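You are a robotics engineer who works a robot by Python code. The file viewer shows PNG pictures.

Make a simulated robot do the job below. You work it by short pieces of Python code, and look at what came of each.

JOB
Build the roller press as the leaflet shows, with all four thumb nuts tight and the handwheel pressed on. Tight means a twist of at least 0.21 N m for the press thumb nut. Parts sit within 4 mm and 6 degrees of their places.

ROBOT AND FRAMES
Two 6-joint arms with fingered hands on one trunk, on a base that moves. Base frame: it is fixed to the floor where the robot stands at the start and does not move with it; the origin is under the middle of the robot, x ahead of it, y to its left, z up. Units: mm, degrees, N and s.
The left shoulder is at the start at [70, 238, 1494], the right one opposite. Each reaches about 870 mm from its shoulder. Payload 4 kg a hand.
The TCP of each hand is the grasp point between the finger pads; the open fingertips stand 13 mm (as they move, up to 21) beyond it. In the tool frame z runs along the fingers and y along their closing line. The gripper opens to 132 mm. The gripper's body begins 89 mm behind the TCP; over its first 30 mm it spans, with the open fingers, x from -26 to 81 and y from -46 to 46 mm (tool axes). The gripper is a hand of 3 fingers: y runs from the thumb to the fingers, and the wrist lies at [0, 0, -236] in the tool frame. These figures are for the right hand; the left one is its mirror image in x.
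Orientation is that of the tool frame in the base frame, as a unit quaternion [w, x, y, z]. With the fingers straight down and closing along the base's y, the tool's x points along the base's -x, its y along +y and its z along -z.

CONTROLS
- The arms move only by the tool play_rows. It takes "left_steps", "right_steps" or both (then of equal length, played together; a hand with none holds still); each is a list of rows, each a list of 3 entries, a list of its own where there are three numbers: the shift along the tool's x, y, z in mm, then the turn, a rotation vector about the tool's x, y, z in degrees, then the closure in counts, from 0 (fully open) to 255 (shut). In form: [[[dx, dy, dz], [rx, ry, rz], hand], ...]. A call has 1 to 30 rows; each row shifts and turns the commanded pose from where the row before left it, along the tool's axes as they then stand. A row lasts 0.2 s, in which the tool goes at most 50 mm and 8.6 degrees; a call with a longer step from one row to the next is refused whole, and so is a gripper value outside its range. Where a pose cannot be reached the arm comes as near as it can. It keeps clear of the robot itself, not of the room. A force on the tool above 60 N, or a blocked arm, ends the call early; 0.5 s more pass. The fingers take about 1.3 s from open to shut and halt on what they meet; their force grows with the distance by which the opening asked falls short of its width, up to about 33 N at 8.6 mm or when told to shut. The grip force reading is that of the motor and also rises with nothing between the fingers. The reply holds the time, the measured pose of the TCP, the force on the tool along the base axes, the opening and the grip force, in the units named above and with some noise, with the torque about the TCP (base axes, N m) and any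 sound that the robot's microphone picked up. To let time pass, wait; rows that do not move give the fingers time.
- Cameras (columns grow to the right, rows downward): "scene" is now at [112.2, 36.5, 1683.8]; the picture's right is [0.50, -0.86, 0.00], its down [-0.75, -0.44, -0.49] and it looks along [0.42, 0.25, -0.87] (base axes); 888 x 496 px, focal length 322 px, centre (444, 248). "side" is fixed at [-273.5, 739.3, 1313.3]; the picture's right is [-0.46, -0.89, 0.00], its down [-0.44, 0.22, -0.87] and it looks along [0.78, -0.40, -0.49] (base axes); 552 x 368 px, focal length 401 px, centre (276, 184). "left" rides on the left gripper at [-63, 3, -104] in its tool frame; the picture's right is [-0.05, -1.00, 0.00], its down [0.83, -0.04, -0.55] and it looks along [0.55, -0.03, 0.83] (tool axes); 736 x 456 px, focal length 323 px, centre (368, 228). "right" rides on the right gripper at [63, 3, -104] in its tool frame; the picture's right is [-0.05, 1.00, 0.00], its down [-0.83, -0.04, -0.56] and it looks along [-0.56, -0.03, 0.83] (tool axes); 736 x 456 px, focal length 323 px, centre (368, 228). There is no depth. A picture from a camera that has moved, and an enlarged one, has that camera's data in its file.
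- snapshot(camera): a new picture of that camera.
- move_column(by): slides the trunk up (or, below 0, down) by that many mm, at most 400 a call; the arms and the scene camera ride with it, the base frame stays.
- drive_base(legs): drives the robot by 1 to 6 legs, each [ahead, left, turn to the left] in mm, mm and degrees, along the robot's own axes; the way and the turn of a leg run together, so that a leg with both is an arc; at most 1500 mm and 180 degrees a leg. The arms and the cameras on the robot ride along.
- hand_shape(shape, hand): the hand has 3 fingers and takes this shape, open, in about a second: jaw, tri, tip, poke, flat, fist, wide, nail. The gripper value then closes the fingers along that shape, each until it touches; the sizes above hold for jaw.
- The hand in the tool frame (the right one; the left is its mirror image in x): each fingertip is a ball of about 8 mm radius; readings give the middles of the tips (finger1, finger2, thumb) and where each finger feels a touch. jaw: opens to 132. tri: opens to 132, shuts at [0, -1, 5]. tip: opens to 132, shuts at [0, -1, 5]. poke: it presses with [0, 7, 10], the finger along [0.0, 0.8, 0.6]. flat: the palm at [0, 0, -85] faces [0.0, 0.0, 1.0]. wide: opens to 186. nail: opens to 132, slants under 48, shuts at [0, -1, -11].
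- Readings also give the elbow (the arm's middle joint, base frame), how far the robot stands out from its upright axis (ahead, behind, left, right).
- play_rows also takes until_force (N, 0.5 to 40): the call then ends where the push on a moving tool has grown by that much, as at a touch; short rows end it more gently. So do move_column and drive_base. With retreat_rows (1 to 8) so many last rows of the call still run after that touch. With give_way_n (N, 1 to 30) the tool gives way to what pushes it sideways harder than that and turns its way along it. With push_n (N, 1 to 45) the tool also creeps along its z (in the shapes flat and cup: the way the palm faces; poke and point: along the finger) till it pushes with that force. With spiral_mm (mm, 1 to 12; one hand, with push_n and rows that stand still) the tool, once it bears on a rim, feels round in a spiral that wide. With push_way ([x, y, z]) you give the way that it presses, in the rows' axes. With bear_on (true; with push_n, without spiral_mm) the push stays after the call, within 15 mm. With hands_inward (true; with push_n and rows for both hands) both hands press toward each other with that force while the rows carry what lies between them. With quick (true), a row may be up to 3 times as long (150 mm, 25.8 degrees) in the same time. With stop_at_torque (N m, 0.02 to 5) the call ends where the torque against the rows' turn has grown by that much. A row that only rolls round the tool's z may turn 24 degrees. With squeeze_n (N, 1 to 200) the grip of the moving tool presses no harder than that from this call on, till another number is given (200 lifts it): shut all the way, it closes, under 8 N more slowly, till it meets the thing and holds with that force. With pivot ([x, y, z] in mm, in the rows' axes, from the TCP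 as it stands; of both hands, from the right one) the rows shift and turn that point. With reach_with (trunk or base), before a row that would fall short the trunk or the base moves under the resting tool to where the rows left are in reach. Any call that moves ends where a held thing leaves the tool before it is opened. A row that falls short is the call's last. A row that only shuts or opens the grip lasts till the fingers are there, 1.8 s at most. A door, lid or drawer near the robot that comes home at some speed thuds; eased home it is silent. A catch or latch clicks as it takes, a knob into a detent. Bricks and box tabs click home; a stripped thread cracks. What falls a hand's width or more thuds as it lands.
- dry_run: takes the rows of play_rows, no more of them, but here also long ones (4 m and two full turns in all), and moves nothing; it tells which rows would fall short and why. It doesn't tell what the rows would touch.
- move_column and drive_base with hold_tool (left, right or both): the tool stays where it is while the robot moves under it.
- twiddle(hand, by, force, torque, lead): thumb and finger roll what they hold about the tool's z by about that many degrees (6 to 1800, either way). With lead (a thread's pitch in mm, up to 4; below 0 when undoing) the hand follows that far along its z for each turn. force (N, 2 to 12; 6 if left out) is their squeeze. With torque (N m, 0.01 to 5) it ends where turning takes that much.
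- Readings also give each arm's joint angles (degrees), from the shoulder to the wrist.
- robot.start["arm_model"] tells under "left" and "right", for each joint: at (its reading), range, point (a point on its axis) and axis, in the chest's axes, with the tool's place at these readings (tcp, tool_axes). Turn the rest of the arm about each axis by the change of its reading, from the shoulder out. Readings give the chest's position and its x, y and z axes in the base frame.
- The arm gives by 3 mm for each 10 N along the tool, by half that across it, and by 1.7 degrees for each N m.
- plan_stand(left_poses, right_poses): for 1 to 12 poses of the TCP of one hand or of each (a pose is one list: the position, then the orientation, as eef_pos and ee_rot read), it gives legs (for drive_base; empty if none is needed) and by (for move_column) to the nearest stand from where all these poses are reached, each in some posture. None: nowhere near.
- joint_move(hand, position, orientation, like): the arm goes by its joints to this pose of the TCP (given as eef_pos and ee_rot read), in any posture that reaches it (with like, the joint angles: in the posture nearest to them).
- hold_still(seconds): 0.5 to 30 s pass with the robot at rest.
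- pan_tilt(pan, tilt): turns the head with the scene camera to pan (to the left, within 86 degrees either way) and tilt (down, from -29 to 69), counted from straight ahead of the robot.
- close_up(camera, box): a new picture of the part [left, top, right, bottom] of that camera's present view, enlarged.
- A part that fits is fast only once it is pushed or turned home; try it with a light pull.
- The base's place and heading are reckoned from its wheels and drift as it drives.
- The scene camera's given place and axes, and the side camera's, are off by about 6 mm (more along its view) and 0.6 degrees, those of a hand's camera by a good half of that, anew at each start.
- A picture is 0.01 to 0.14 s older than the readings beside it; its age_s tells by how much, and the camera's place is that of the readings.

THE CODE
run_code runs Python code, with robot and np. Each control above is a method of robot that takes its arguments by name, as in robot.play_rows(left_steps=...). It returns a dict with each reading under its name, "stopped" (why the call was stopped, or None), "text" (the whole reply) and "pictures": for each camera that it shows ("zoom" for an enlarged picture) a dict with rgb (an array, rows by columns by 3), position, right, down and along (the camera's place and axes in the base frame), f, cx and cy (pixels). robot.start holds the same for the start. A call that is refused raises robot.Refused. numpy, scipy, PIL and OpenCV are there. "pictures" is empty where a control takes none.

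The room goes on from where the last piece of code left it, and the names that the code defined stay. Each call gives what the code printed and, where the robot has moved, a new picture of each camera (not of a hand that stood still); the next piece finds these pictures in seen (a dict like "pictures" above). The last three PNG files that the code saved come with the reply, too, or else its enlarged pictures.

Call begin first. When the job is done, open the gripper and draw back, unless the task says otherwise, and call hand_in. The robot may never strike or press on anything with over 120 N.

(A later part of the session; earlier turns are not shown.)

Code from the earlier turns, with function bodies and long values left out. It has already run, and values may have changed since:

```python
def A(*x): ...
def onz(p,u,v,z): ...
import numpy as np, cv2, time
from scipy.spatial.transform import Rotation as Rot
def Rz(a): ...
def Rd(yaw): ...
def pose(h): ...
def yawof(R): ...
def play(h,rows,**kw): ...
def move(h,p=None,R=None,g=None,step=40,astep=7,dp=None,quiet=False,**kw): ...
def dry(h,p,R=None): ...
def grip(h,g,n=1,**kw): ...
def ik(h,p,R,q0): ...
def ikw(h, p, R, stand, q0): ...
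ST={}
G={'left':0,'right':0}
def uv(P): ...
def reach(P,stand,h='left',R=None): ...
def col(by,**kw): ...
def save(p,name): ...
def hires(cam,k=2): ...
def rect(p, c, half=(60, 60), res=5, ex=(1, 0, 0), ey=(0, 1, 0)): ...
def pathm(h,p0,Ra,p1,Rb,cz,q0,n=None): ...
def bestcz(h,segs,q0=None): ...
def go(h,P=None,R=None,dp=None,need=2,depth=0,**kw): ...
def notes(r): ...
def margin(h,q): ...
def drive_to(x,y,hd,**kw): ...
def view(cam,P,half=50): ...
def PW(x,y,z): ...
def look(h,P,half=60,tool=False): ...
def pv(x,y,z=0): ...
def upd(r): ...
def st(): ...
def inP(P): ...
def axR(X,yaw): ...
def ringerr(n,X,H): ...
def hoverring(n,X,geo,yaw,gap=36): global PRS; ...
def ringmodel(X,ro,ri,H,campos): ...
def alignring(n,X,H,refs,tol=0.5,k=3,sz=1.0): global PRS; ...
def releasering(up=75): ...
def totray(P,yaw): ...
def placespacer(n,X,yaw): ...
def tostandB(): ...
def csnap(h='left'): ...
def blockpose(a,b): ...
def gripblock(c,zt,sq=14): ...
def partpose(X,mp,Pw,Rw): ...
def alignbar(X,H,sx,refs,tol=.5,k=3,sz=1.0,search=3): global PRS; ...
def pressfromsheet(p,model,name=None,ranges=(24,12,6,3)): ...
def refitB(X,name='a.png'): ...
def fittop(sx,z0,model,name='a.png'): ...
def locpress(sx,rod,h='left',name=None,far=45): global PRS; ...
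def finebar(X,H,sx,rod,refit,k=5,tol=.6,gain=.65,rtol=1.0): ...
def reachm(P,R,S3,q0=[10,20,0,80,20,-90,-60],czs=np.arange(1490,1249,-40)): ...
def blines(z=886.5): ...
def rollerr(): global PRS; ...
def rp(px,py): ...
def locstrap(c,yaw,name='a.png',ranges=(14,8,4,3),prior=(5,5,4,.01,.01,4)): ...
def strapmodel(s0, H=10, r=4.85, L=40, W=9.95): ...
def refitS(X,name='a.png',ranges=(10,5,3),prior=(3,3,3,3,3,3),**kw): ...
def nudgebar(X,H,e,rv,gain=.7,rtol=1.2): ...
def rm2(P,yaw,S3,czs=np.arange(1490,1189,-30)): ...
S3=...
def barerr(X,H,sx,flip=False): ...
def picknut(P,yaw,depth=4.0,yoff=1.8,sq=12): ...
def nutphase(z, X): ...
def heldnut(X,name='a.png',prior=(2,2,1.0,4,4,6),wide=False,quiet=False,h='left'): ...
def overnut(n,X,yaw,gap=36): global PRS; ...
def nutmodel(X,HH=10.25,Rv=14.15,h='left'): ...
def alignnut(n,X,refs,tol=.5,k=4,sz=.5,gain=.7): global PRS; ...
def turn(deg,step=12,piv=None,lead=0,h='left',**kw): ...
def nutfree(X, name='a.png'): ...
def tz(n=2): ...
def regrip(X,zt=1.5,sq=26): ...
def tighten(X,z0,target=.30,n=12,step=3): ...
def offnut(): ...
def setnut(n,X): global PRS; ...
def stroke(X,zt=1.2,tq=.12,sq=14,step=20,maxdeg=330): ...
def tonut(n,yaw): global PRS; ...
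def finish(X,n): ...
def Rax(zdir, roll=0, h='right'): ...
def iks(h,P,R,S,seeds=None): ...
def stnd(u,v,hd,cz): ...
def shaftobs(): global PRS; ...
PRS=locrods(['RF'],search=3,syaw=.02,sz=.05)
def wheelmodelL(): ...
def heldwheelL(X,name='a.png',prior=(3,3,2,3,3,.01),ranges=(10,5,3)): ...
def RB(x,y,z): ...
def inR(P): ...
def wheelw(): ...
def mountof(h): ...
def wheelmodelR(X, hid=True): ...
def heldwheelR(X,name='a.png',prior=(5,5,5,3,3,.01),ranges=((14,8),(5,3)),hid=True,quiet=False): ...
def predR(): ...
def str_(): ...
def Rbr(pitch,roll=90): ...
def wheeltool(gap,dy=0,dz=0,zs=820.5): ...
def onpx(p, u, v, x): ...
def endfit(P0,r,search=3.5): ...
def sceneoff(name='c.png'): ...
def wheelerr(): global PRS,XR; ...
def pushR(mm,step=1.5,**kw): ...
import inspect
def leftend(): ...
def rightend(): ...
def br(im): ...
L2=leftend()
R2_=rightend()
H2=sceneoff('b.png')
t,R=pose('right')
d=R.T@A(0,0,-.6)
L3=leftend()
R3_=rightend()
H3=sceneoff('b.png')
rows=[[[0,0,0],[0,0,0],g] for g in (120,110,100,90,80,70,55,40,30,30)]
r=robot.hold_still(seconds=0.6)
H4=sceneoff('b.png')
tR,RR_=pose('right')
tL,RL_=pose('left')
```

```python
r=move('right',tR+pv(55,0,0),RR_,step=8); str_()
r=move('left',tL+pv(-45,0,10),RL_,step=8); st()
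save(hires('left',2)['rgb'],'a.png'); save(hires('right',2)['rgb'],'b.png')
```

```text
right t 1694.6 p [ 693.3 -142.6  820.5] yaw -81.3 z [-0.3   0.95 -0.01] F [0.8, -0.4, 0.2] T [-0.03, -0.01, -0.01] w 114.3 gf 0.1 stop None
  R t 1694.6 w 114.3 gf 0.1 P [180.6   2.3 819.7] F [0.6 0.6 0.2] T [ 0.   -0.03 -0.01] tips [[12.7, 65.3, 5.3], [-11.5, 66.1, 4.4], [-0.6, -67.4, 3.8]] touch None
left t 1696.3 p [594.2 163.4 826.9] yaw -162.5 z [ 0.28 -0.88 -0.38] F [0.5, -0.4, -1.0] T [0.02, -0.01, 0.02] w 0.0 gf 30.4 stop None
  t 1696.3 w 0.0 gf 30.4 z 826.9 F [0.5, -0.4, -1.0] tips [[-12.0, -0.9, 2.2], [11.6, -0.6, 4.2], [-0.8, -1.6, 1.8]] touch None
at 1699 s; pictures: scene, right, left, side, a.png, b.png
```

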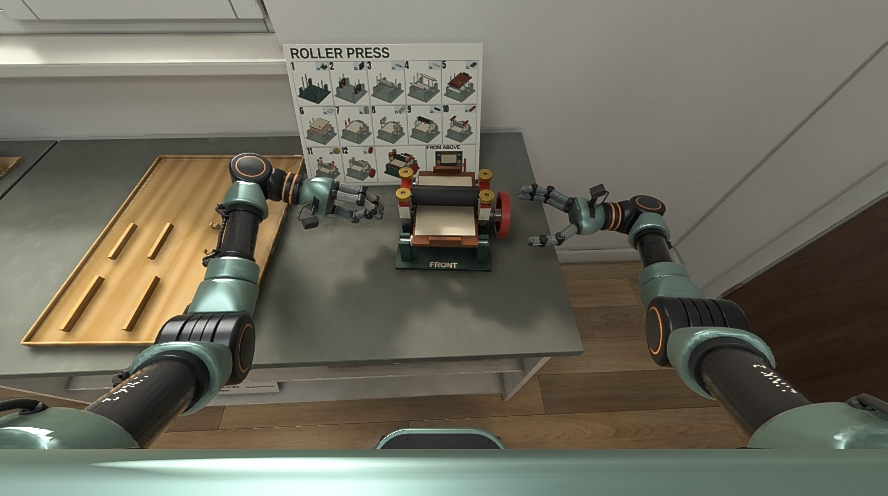

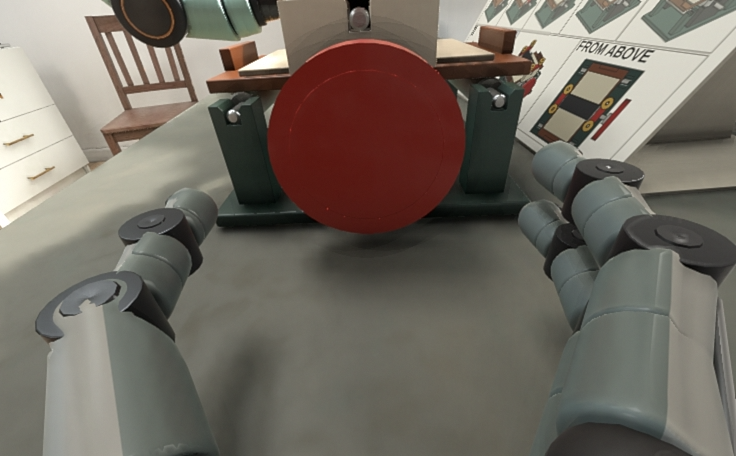

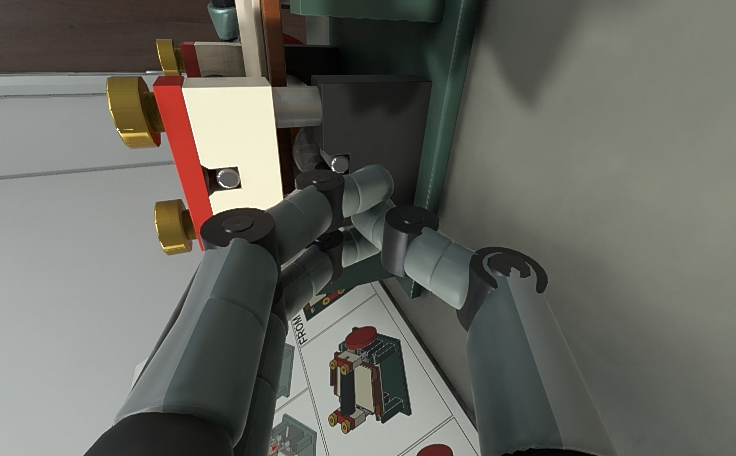

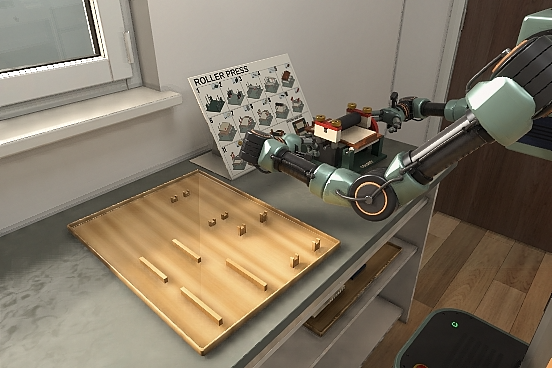

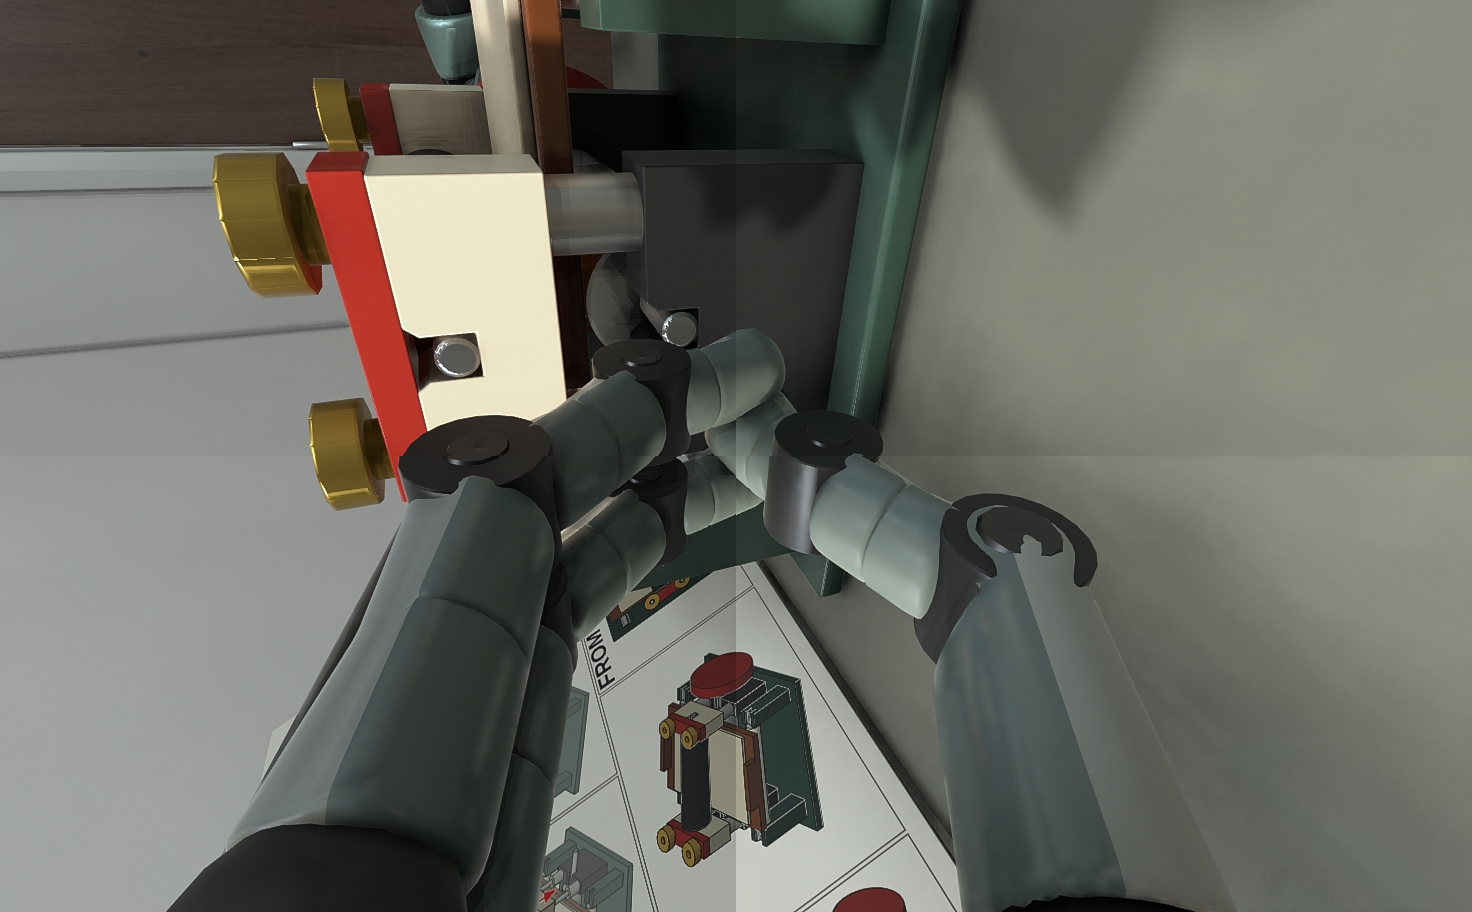

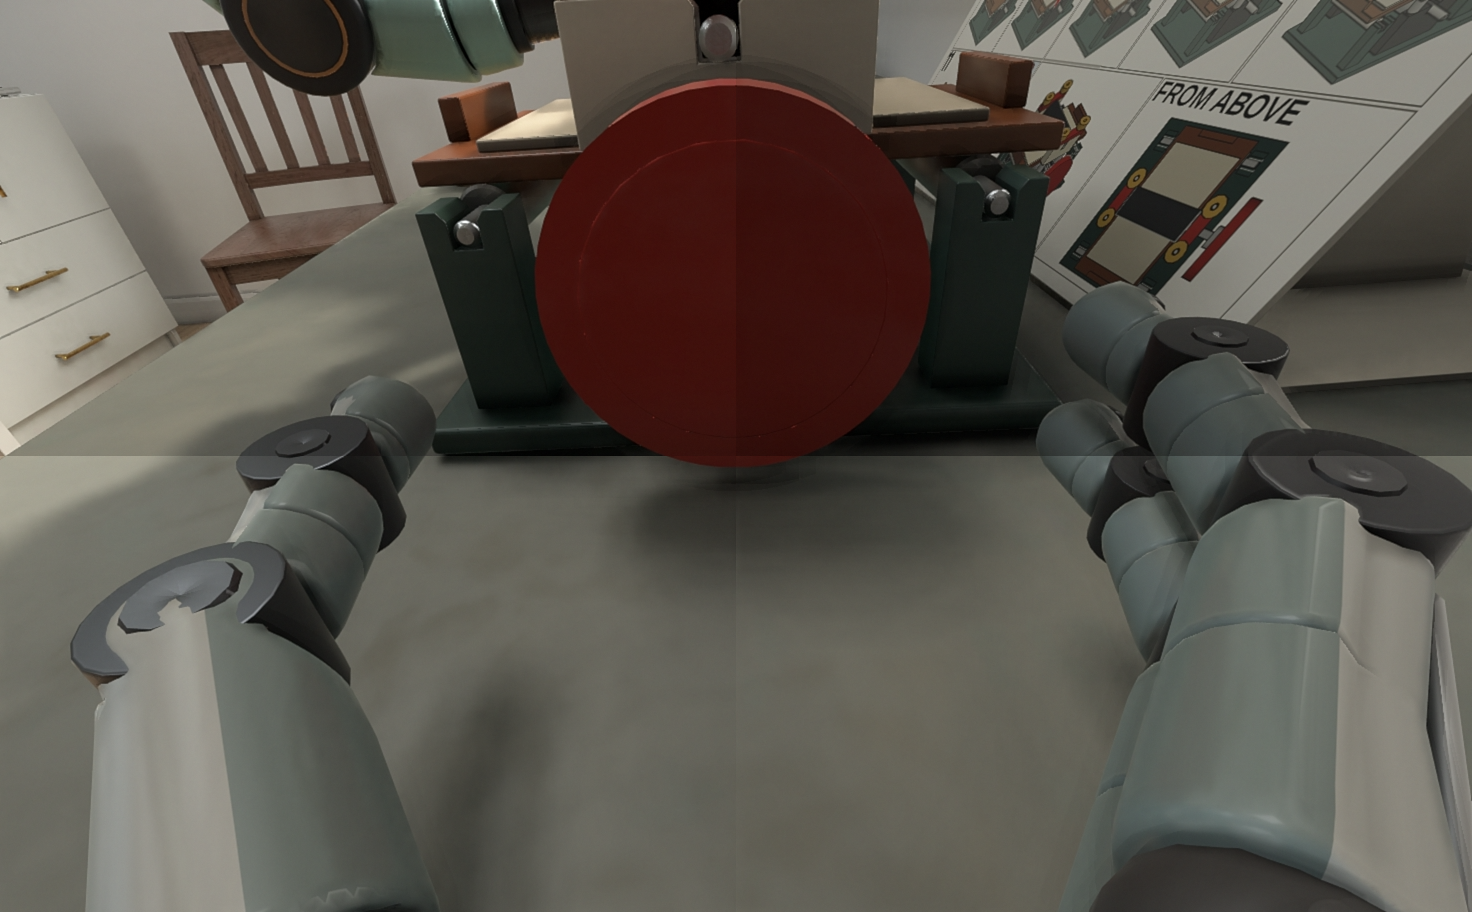

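```python
r=col(330); print(r['text'][:200] if isinstance(r,dict) else r)
r=robot.hold_still(seconds=0.6); upd(r)
z=view('scene',PW(0,0,850),125); print(inP(z['position']).round(1)); save(z['rgb'],'a.png')
imb=rect(z,PW(0,0,850),(135,115),4,ex=pv(1,0,0),ey=pv(0,1,0)); save(imb,'b.png')
```

```text
t: 1705.4
left_eef_pos: [594.9, 163.9, 1156.3]
left_ee_rot: [0.552, 0.82, 0.127, 0.084]
left_wrist_force: [0.6, -0.3, -0.4]
left_ft_torque: [0.01, 0.03, -0.01]
left_width: 0.0
left_grip_force: 30.7
le
[   1.9 -442.5 1673.4]
at 1707 s; pictures: scene, right, left, side, a.png, b.png
```

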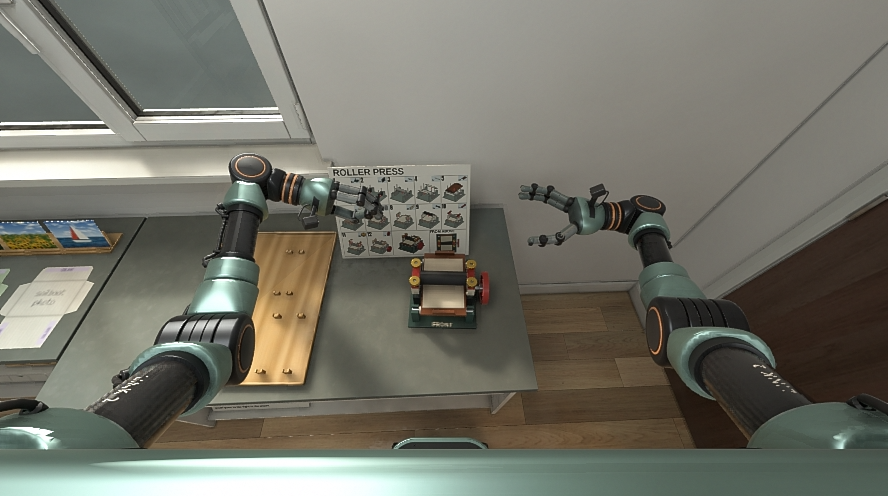

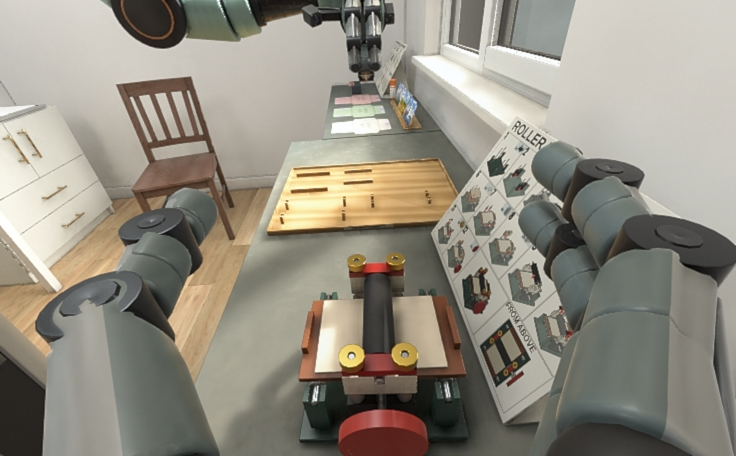

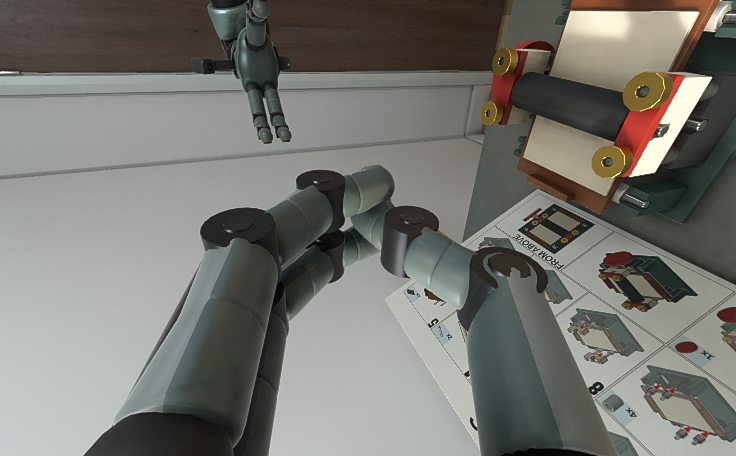

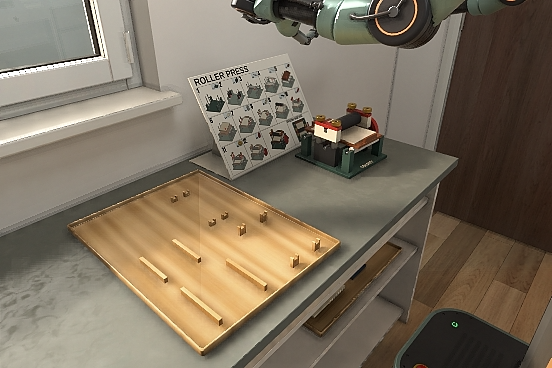

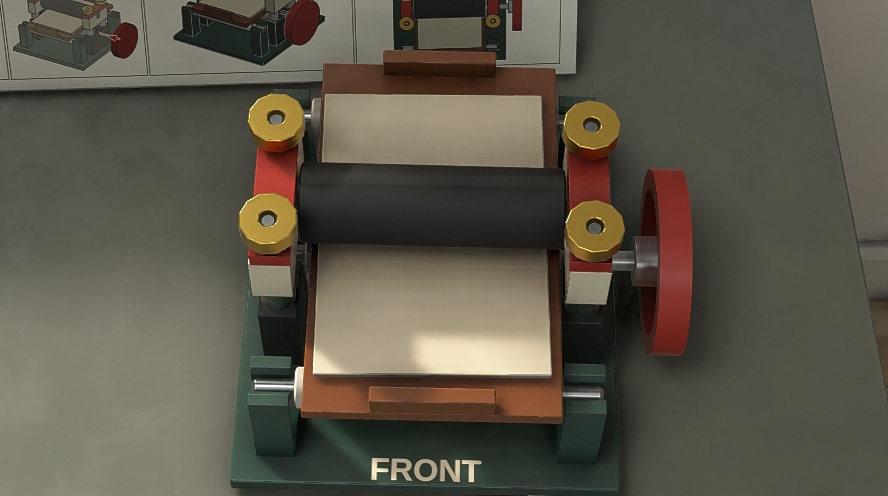

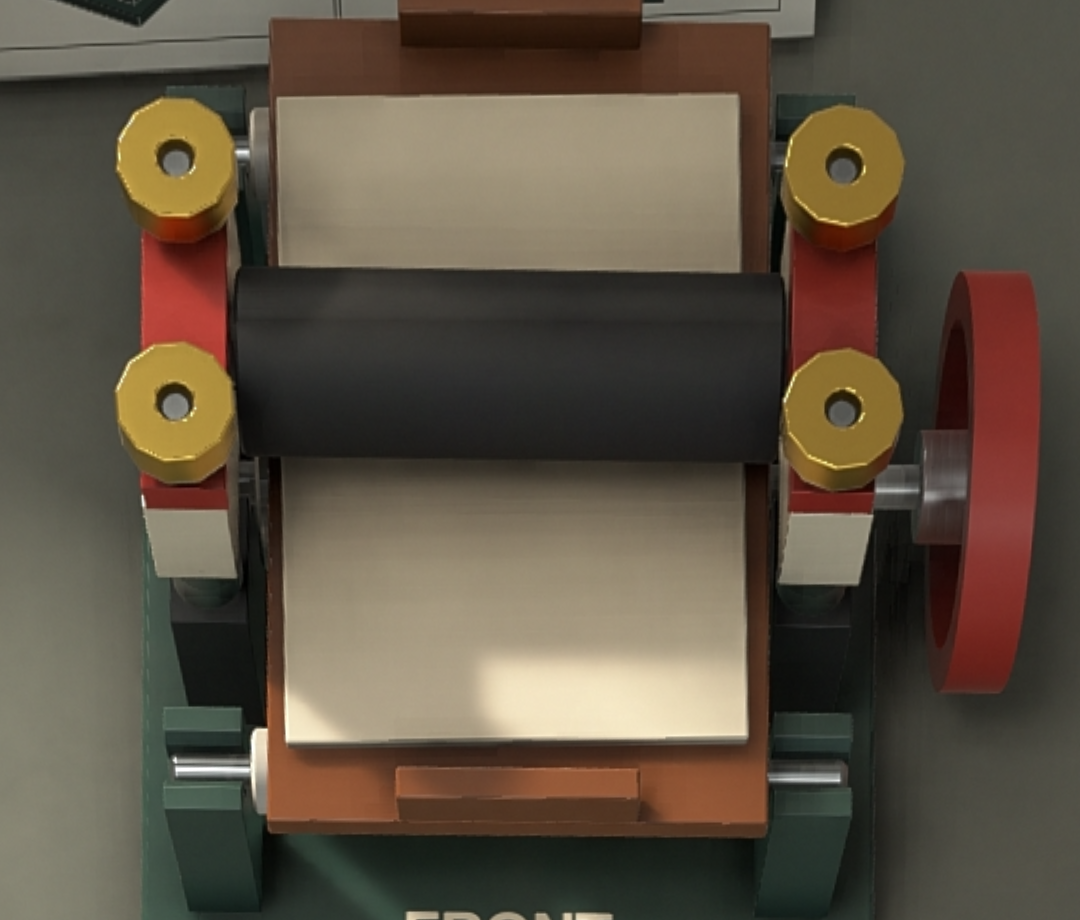

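```python
grip('left',0); grip('right',0)
r=robot.hold_still(seconds=15); upd(r); print([l for l in r['text'].split('\n') if 'sound' in l or 'heard' in l or 'width' in l or 'mean' in l])
z=view('scene',PW(0,0,850),125)
imc=rect(z,PW(0,0,850),(135,115),4,ex=pv(1,0,0),ey=pv(0,1,0))
g1_=cv2.cvtColor(np.asarray(imb),cv2.COLOR_RGB2GRAY).astype(np.float32); g2_=cv2.cvtColor(np.asarray(imc),cv2.COLOR_RGB2GRAY).astype(np.float32)
for nm_,(x0_,y0_,x1_,y1_) in dict(bed=(380,720,660,850),post=(150,690,250,900),wheel=(900,250,1060,710),nutLF=(110,330,240,490),nutRB=(775,95,910,255)).items():
    print(nm_,np.round(np.array(cv2.phaseCorrelate(g1_[y0_:y1_,x0_:x1_].copy(),g2_[y0_:y1_,x0_:x1_].copy(),cv2.createHanningWindow((x1_-x0_,y1_-y0_),cv2.CV_32F))[0])/4,2))
r=robot.close_up(camera='scene',box=[325,160,495,262]); save(r['pictures']['zoom']['rgb'],'a.png')
r=robot.close_up(camera='side',box=[285,85,405,185]); save(r['pictures']['zoom']['rgb'],'b.png')
r=robot.close_up(camera='right',box=[270,235,580,456]); save(r['pictures']['zoom']['rgb'],'c.png')
```

```text
left t 1709.8 p [ 595.   163.3 1156.3] yaw -162.5 z [ 0.28 -0.88 -0.38] F [-0.4, -1.1, 0.0] T [-0.03, 0.01, -0.01] w 130.8 gf 0.0 stop None
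right t 1710.6 p [ 694.5 -141.2 1149.7] yaw -81.3 z [-0.3   0.95 -0.01] F [0.8, 0.2, 0.5] T [0.01, -0.01, -0.01] w 131.6 gf 0.1 stop None
['left_mean force: [-0.01, -0.03, -0.02]', 'left_width: 131.7', 'right_mean force: [0.05, 0.0, -0.04]', 'right_width: 131.7']
bed [-0.39  0.25]
post [-0.06  0.09]
wheel [-0.12  0.09]
nutLF [0.04 0.2 ]
nutRB [-0.04  0.25]
at 1726 s; pictures: scene, right, left, side, a.png, b.png, c.png
```

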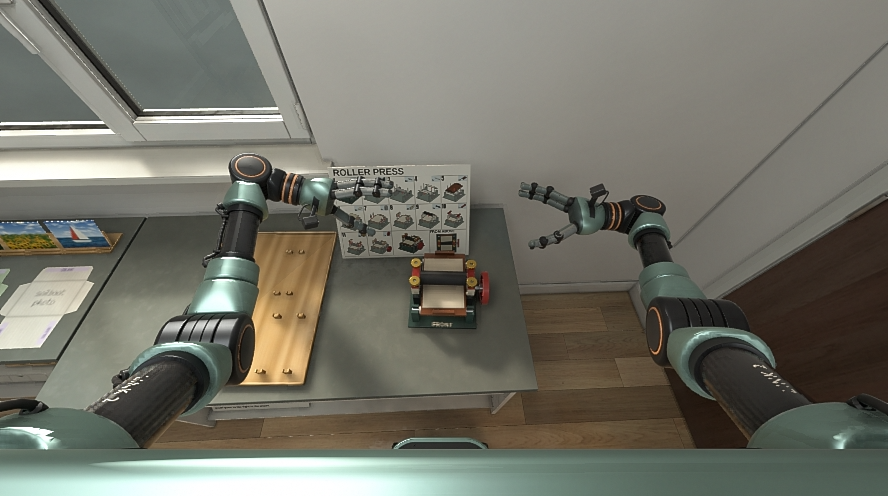

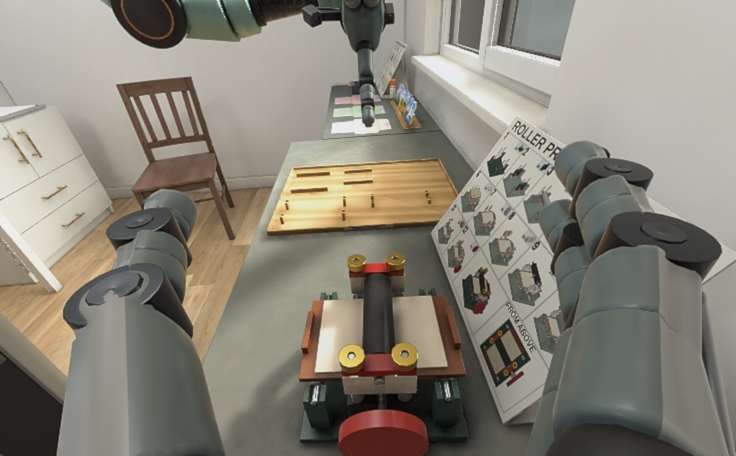

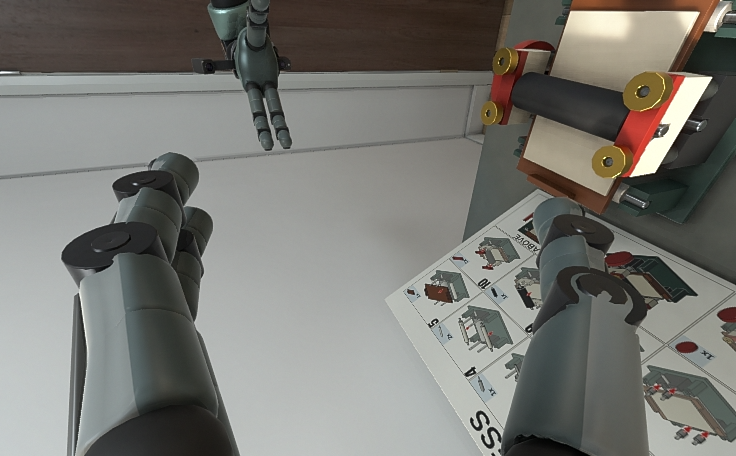

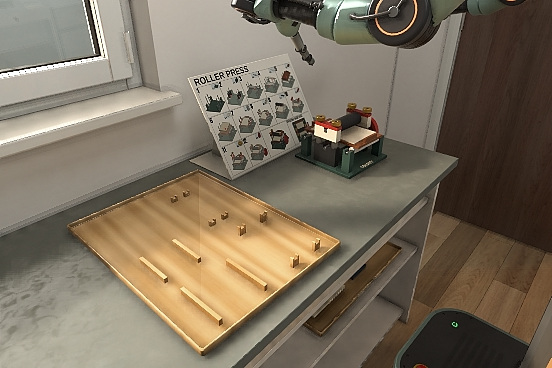

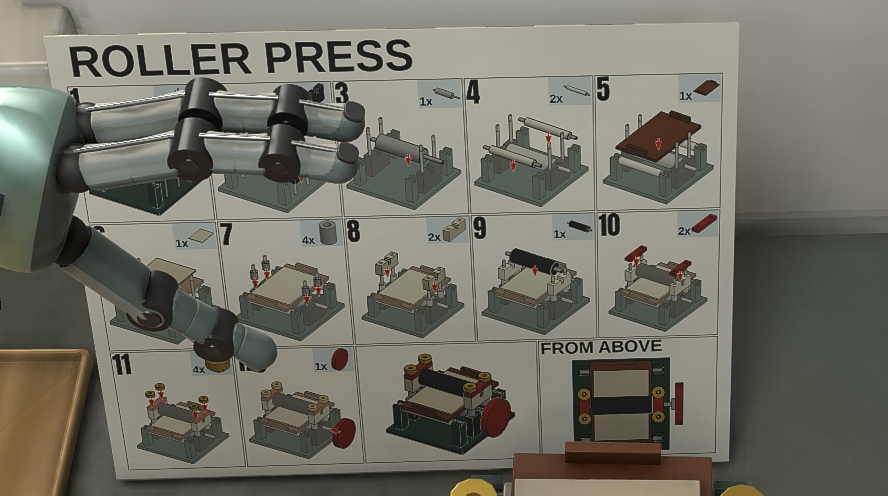

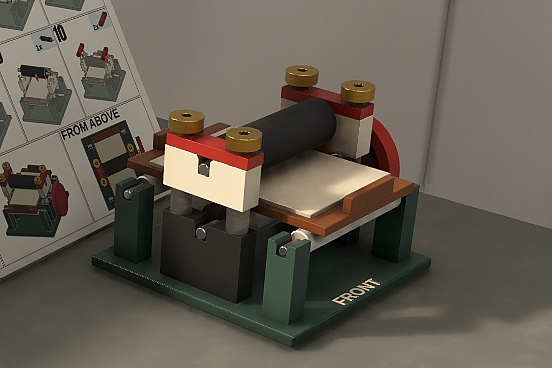

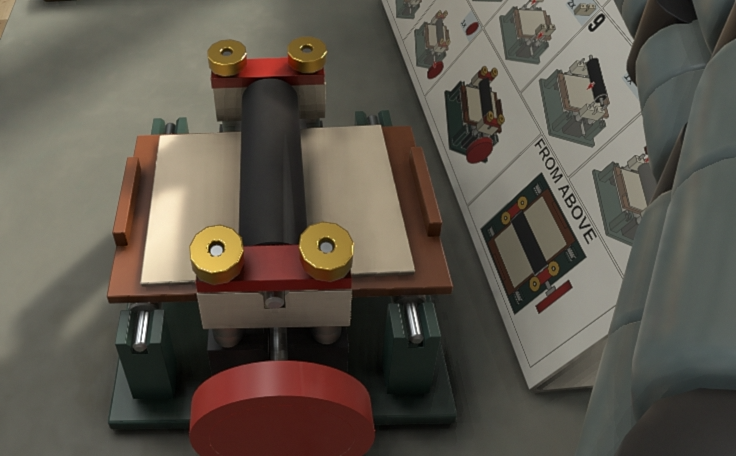

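```python
def edgepos(im,y0,y1,x0,x1,axis=0,sign=0):
    a=np.asarray(im).astype(float)[y0:y1,x0:x1]
    pr=a.mean(axis=0) if axis==0 else a.mean(axis=1)
    g_=np.linalg.norm(np.diff(pr,axis=0),axis=1); i=int(np.argmax(g_)); lo,hi=max(i-2,0),min(i+3,len(g_))
    return (x0 if axis==0 else y0)+.5+(g_[lo:hi]*np.arange(lo,hi)).sum()/g_[lo:hi].sum()
def bedoff(im):
    bl=edgepos(im,815,830,258,280); brr=edgepos(im,700,712,758,780)
    pl=edgepos(im,712,722,232,250); pr_=edgepos(im,720,730,842,862)
    sl=edgepos(im,700,730,278,296); sr=edgepos(im,700,730,738,756)
    by=edgepos(im,824,845,300,380,axis=1); py=edgepos(im,698,716,175,230,axis=1); sy_=edgepos(im,735,752,300,380,axis=1)
    ry=edgepos(im,10,30,290,380,axis=1)
    return np.round(np.array([bl-pl,brr-pr_,sl-pl,sr-pr_,by-py,sy_-py,ry-py])/4,2)
print(bedoff(imb)); print(bedoff(imc))
r=robot.hold_still(seconds=30); upd(r)
z=view('scene',PW(0,0,850),125)
imd=rect(z,PW(0,0,850),(135,115),4,ex=pv(1,0,0),ey=pv(0,1,0)); print(bedoff(imd)); save(imd,'a.png')
```

```text
[   6.36  -21.01   10.76  -26.44   32.02    9.06 -171.91]
[   6.44  -21.15   10.8   -26.47   31.95    9.   -171.94]
[   6.43  -21.1    10.79  -26.43   31.95    9.   -171.94]
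at 1756 s; pictures: scene, side, a.png
```

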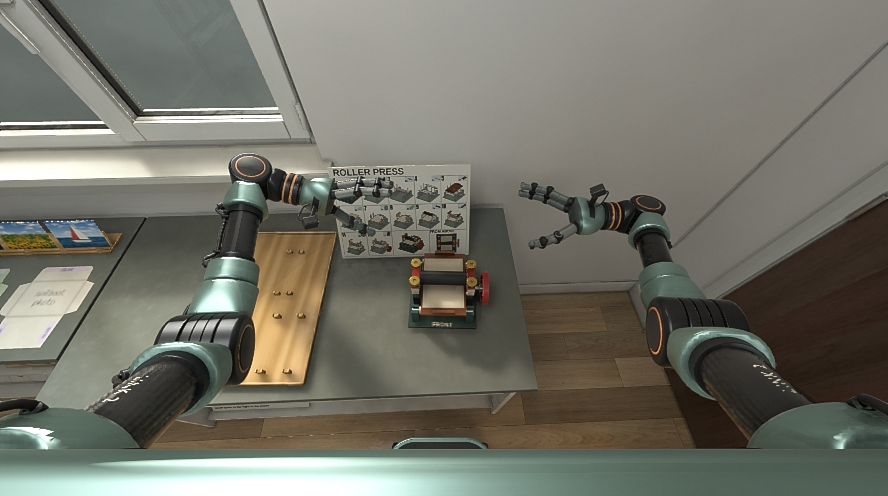

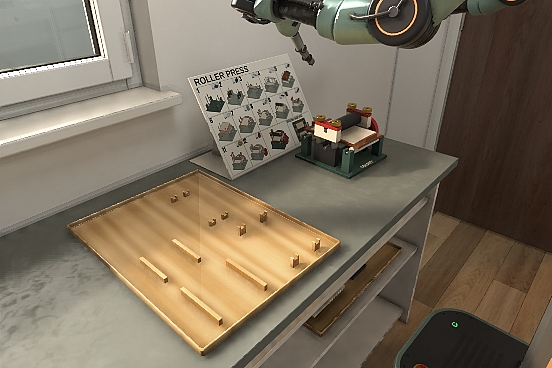

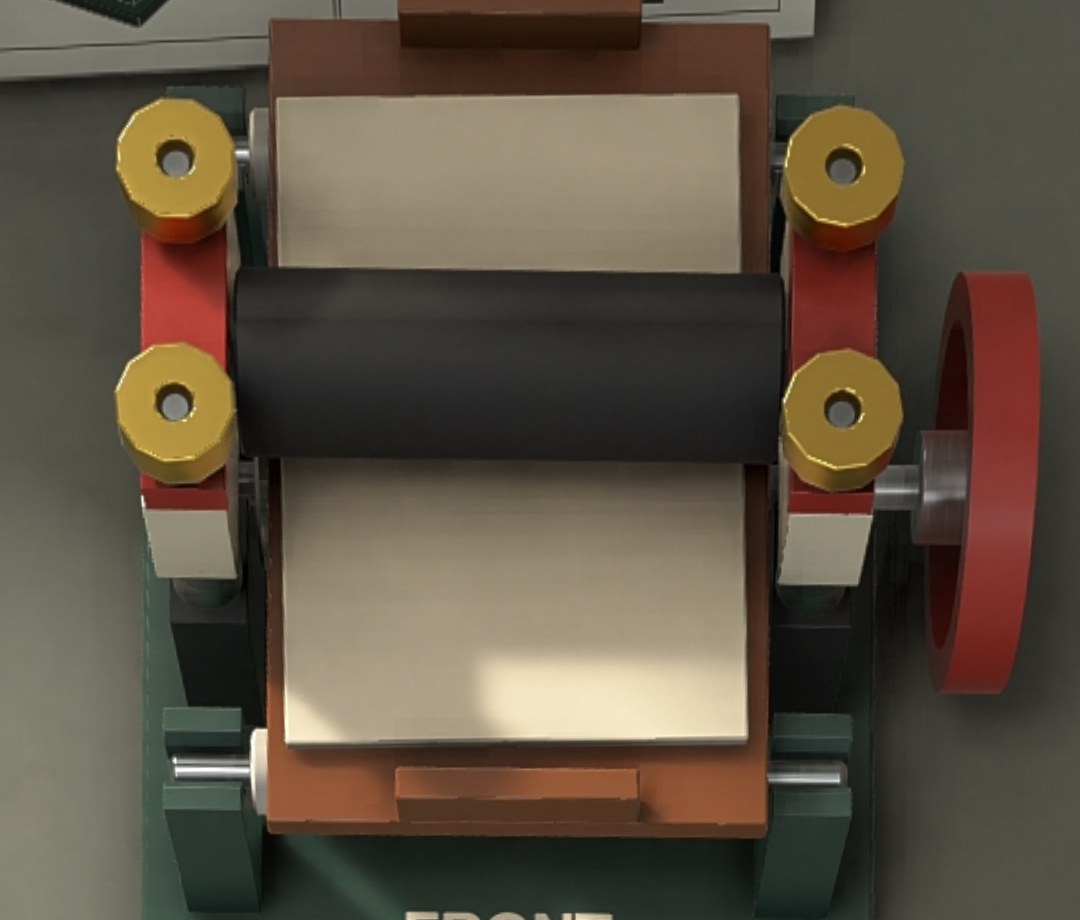

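```python
zr=look('right',PW(0,0,850),135); print(inP(zr['position']).round(1))
imr=rect(zr,PW(0,0,850),(115,110),5,ex=pv(0,1,0),ey=pv(-1,0,0)); save(imr,'a.png')
```

```text
[ 281.2    6.  1210.4]
at 1756 s; pictures: a.png
```

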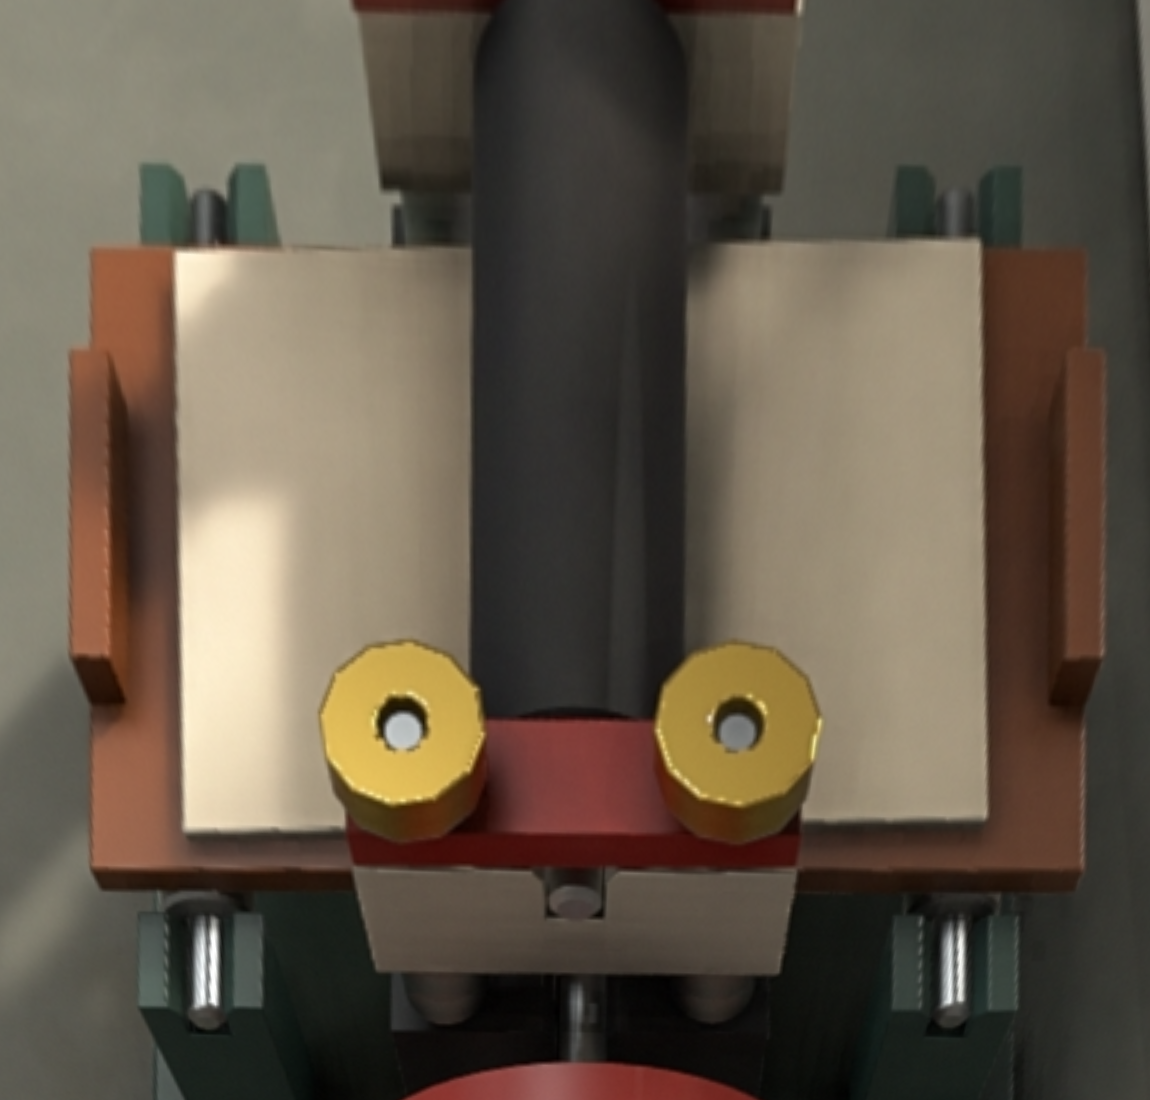

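```python
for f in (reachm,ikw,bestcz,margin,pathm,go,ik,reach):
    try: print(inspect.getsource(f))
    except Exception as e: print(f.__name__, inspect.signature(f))
Rn=Rd(197.3); print((Rz(PRS[3]-90).T@Rn).round(2)); print((Rz(PRS[3]-90).T@pose('left')[1]).round(2))
def dryseq(h,poses):
    t,R=pose(h); rows=[]
    for p,R2 in poses:
        rows.append([[float(x) for x in R.T@(p-t)],[float(x) for x in np.degrees(Rot.from_matrix(R.T@R2).as_rotvec())],0]); t,R=p,R2
    r=robot.dry_run(**{h+'_steps':rows}); return r['text']
print(dryseq('left',[(PW(-60,-60,1050),Rn),(PW(0,-107,960),Rn),(PW(0,-107,864),Rn),(PW(0,-107,960),Rn),(PW(0,110,960),Rn),(PW(0,110,864),Rn),(PW(-45,125,864),Rn)]))
```

```text
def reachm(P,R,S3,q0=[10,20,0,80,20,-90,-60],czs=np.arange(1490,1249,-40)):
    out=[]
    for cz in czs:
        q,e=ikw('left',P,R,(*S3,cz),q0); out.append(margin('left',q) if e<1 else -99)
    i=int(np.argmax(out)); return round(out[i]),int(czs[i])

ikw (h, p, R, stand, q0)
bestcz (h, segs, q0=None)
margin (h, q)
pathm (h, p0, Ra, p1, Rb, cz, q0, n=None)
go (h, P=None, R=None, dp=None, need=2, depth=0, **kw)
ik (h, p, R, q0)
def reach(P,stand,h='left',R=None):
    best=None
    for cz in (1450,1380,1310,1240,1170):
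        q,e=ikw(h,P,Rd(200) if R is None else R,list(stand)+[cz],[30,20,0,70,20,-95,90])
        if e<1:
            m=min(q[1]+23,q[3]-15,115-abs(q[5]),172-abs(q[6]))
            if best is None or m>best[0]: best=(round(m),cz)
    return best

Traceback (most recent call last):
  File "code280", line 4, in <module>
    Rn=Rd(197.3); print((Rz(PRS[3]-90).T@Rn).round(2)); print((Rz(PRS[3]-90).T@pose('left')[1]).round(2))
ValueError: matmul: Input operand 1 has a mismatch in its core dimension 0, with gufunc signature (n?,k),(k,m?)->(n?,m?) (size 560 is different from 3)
at 1756 s; pictures: none, as the robot has not moved
```

```python
R0=np.diag([-1.,1.,-1.])
Rn=Rd(197.3); print((Rz(PRS[3]-90).T@Rn).round(2)); print((Rz(PRS[3]-90).T@pose('left')[1]).round(2)); print(yawof(Rn))
def dryseq(h,poses):
    t,R=pose(h); rows=[]
    for p,R2 in poses:
        rows.append([[float(x) for x in R.T@(p-t)],[float(x) for x in np.degrees(Rot.from_matrix(R.T@R2).as_rotvec())],0]); t,R=p,R2
    r=robot.dry_run(**{h+'_steps':rows}); return r['text']
print(dryseq('left',[(PW(-60,-60,1050),Rn),(PW(0,-107,960),Rn),(PW(0,-107,864),Rn),(PW(0,-107,960),Rn),(PW(0,110,960),Rn),(PW(0,110,864),Rn),(PW(-45,125,864),Rn)]))
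print(ST['robot x, y, heading'],ST['chest position'])
S3n=ST['robot x, y, heading']
for P_ in (PW(0,-107,864),PW(0,-107,960),PW(0,110,960),PW(0,110,864),PW(-45,125,864)):
    print([reachm(P_,Rn,S3n,czs=[cz]) for cz in (1490,1450,1410,1370,1330,1290)])
```

```text
[[-0.  1.  0.]
 [ 1.  0.  0.]
 [ 0.  0. -1.]]
[[-0.    0.38  0.93]
 [ 1.    0.    0.  ]
 [-0.    0.93 -0.38]]
-162.70000000000002
left hand would fall short: row 1, 2, 3, 4, 5, 6, 7 (row 1: the arm would meet the robot's body; short by 45.0 mm and 21.0 degrees; no clear posture reaches the last pose from here; it does with the base 71.0 mm ahead and -71.0 to the left and the trunk moved by -300.0; with reach_with the robot looks for a place from which the rows are in reach)
left fingertips at the last pose, as now bent (base frame): [[754.0, 35.0, 861.0], [776.0, 43.0, 860.0], [721.0, 182.0, 861.0]]
[91.3, -143.9, 18.2] [95.8, -143.5, 1477.2]
[(-99, 1490), (-99, 1450), (-99, 1410), (-99, 1370), (-99, 1330), (-99, 1290)]
[(-99, 1490), (-99, 1450), (-99, 1410), (-99, 1370), (-99, 1330), (-99, 1290)]
[(-99, 1490), (-99, 1450), (-99, 1410), (-99, 1370), (-99, 1330), (-99, 1290)]
[(-99, 1490), (-99, 1450), (-99, 1410), (-99, 1370), (-99, 1330), (-99, 1290)]
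[(-99, 1490), (-99, 1450), (-99, 1410), (-99, 1370), (-99, 1330), (-99, 1290)]
at 1756 s; pictures: scene, side
```

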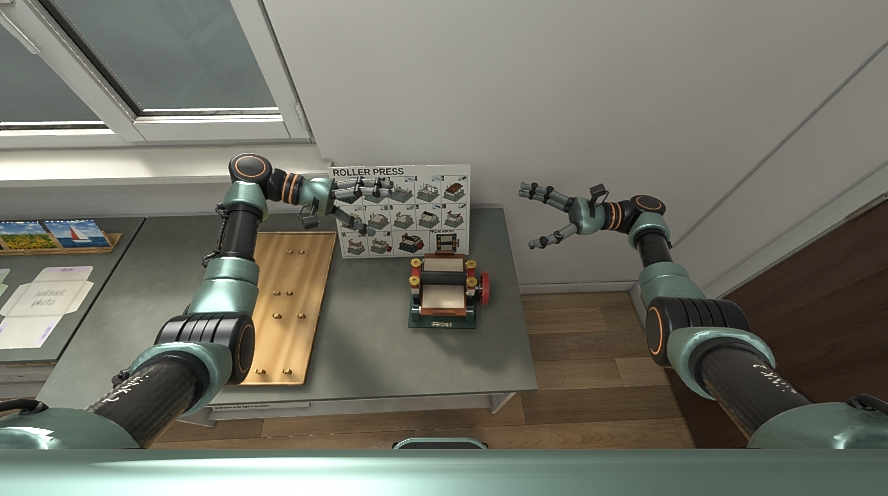

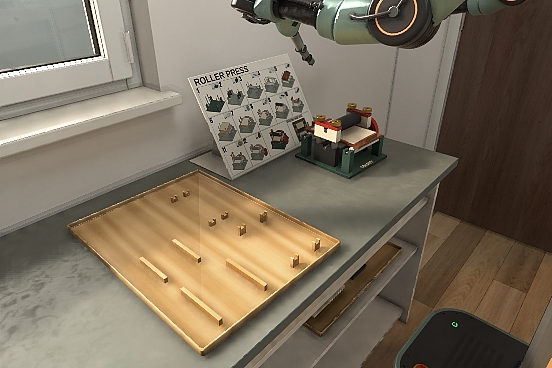

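```python
print('S3',S3, inP(A(S3[0],S3[1],0)).round(0), uv(A(S3[0],S3[1],0)) if True else None)
sc_=robot.snapshot(camera='scene')['pictures']['scene']
for px_ in ((632,289),(525,294),(665,370),(693,447)):
    P_=onz(sc_,*px_,0) if len(inspect.signature(onz).parameters)>=4 else onz(sc_,px_,0)
    print(px_,inP(P_).round(0))
print('R elbow',inP(A(*ST['right_elbow'])).round(0),'wrist',inP(pose('right')[0]+pose('right')[1]@A(0,0,-236)).round(0))
pts_=(PW(0,-107,864),PW(0,-107,960),PW(0,110,960),PW(0,110,864),PW(-45,125,864))
for sx_,sy2,hd_ in ((100,-575,18),(150,-575,18),(200,-575,18),(250,-575,18),(100,-575,5),(100,-575,-5),(0,-575,-5),(0,-575,-15),(150,-575,5),(150,-540,5)):
    b_=PW(sx_,sy2,0); S_=[b_[0],b_[1],hd_]
    print((sx_,sy2,hd_),np.round(uv(b_)[:2]),[reachm(P_,Rn,S_) for P_ in pts_])
print(robot.start['right_eef_pos'],robot.start['right_ee_rot'],robot.start['right_joint angles'])
```

```text
S3 (-40, 240, -25) [-403. -584.   -1.] [ 49.91 238.14   0.  ]
(632, 289) [1081.  450.   -1.]
(525, 294) [455. 407.  -1.]
(665, 370) [1102.   -5.   -1.]
(693, 447) [1103. -333.   -1.]
R elbow [ 336. -291. 1250.] wrist [ 416.    4. 1151.]
(100, -575, 18) [  24. -264.] [(-8, 1490), (-12, 1490), (0, 1250), (-99, 1490), (-99, 1490)]
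(150, -575, 18) [  20. -314.] [(-2, 1490), (-5, 1490), (13, 1250), (-99, 1490), (-99, 1490)]
(200, -575, 18) [  17. -364.] [(4, 1490), (2, 1490), (13, 1290), (-7, 1250), (-99, 1490)]
(250, -575, 18) [  13. -414.] [(10, 1370), (10, 1490), (14, 1290), (-3, 1250), (-99, 1490)]
(100, -575, 5) [  24. -264.] [(4, 1490), (2, 1490), (17, 1410), (17, 1330), (22, 1290)]
(100, -575, -5) [  24. -264.] [(16, 1410), (15, 1490), (24, 1450), (24, 1370), (26, 1370)]
(0, -575, -5) [  31. -164.] [(1, 1490), (-2, 1490), (17, 1450), (17, 1290), (22, 1330)]
(0, -575, -15) [  31. -164.] [(12, 1410), (12, 1490), (24, 1490), (25, 1370), (26, 1370)]
(150, -575, 5) [  20. -314.] [(11, 1410), (11, 1490), (21, 1410), (21, 1330), (22, 1290)]
(150, -540, 5) [  55. -316.] [(10, 1370), (9, 1490), (17, 1490), (18, 1410), (23, 1370)]
[432.9, -237.2, 901.5] [-0.002, 0.0, 1.0, -0.001] [2.9, 0.0, 0.0, 85.9, 0.0, -88.8, -90.0]
at 1756 s; pictures: none, as the robot has not moved
```

```python
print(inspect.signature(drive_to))
r=robot.drive_base(legs=[[0,-100,0],[0,0,-23]]); upd(r); notes(r); print(r['stopped'],ST['robot x, y, heading'],inP(pose('left')[0]).round(0),inP(pose('right')[0]).round(0))
print(dryseq('left',[(PW(100,-30,1100),Rot.from_rotvec(np.radians(-30)*pv(0,-1,0)).as_matrix()@pose('left')[1]),(PW(30,-70,1000),Rn),(PW(0,-107,960),Rn),(PW(0,-107,864),Rn)]))
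```

```text
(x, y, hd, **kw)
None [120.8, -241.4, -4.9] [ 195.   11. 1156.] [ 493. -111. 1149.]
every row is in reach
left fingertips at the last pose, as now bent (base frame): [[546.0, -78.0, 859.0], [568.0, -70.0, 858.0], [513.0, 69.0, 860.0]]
at 1758 s; pictures: scene, right, left, side
```

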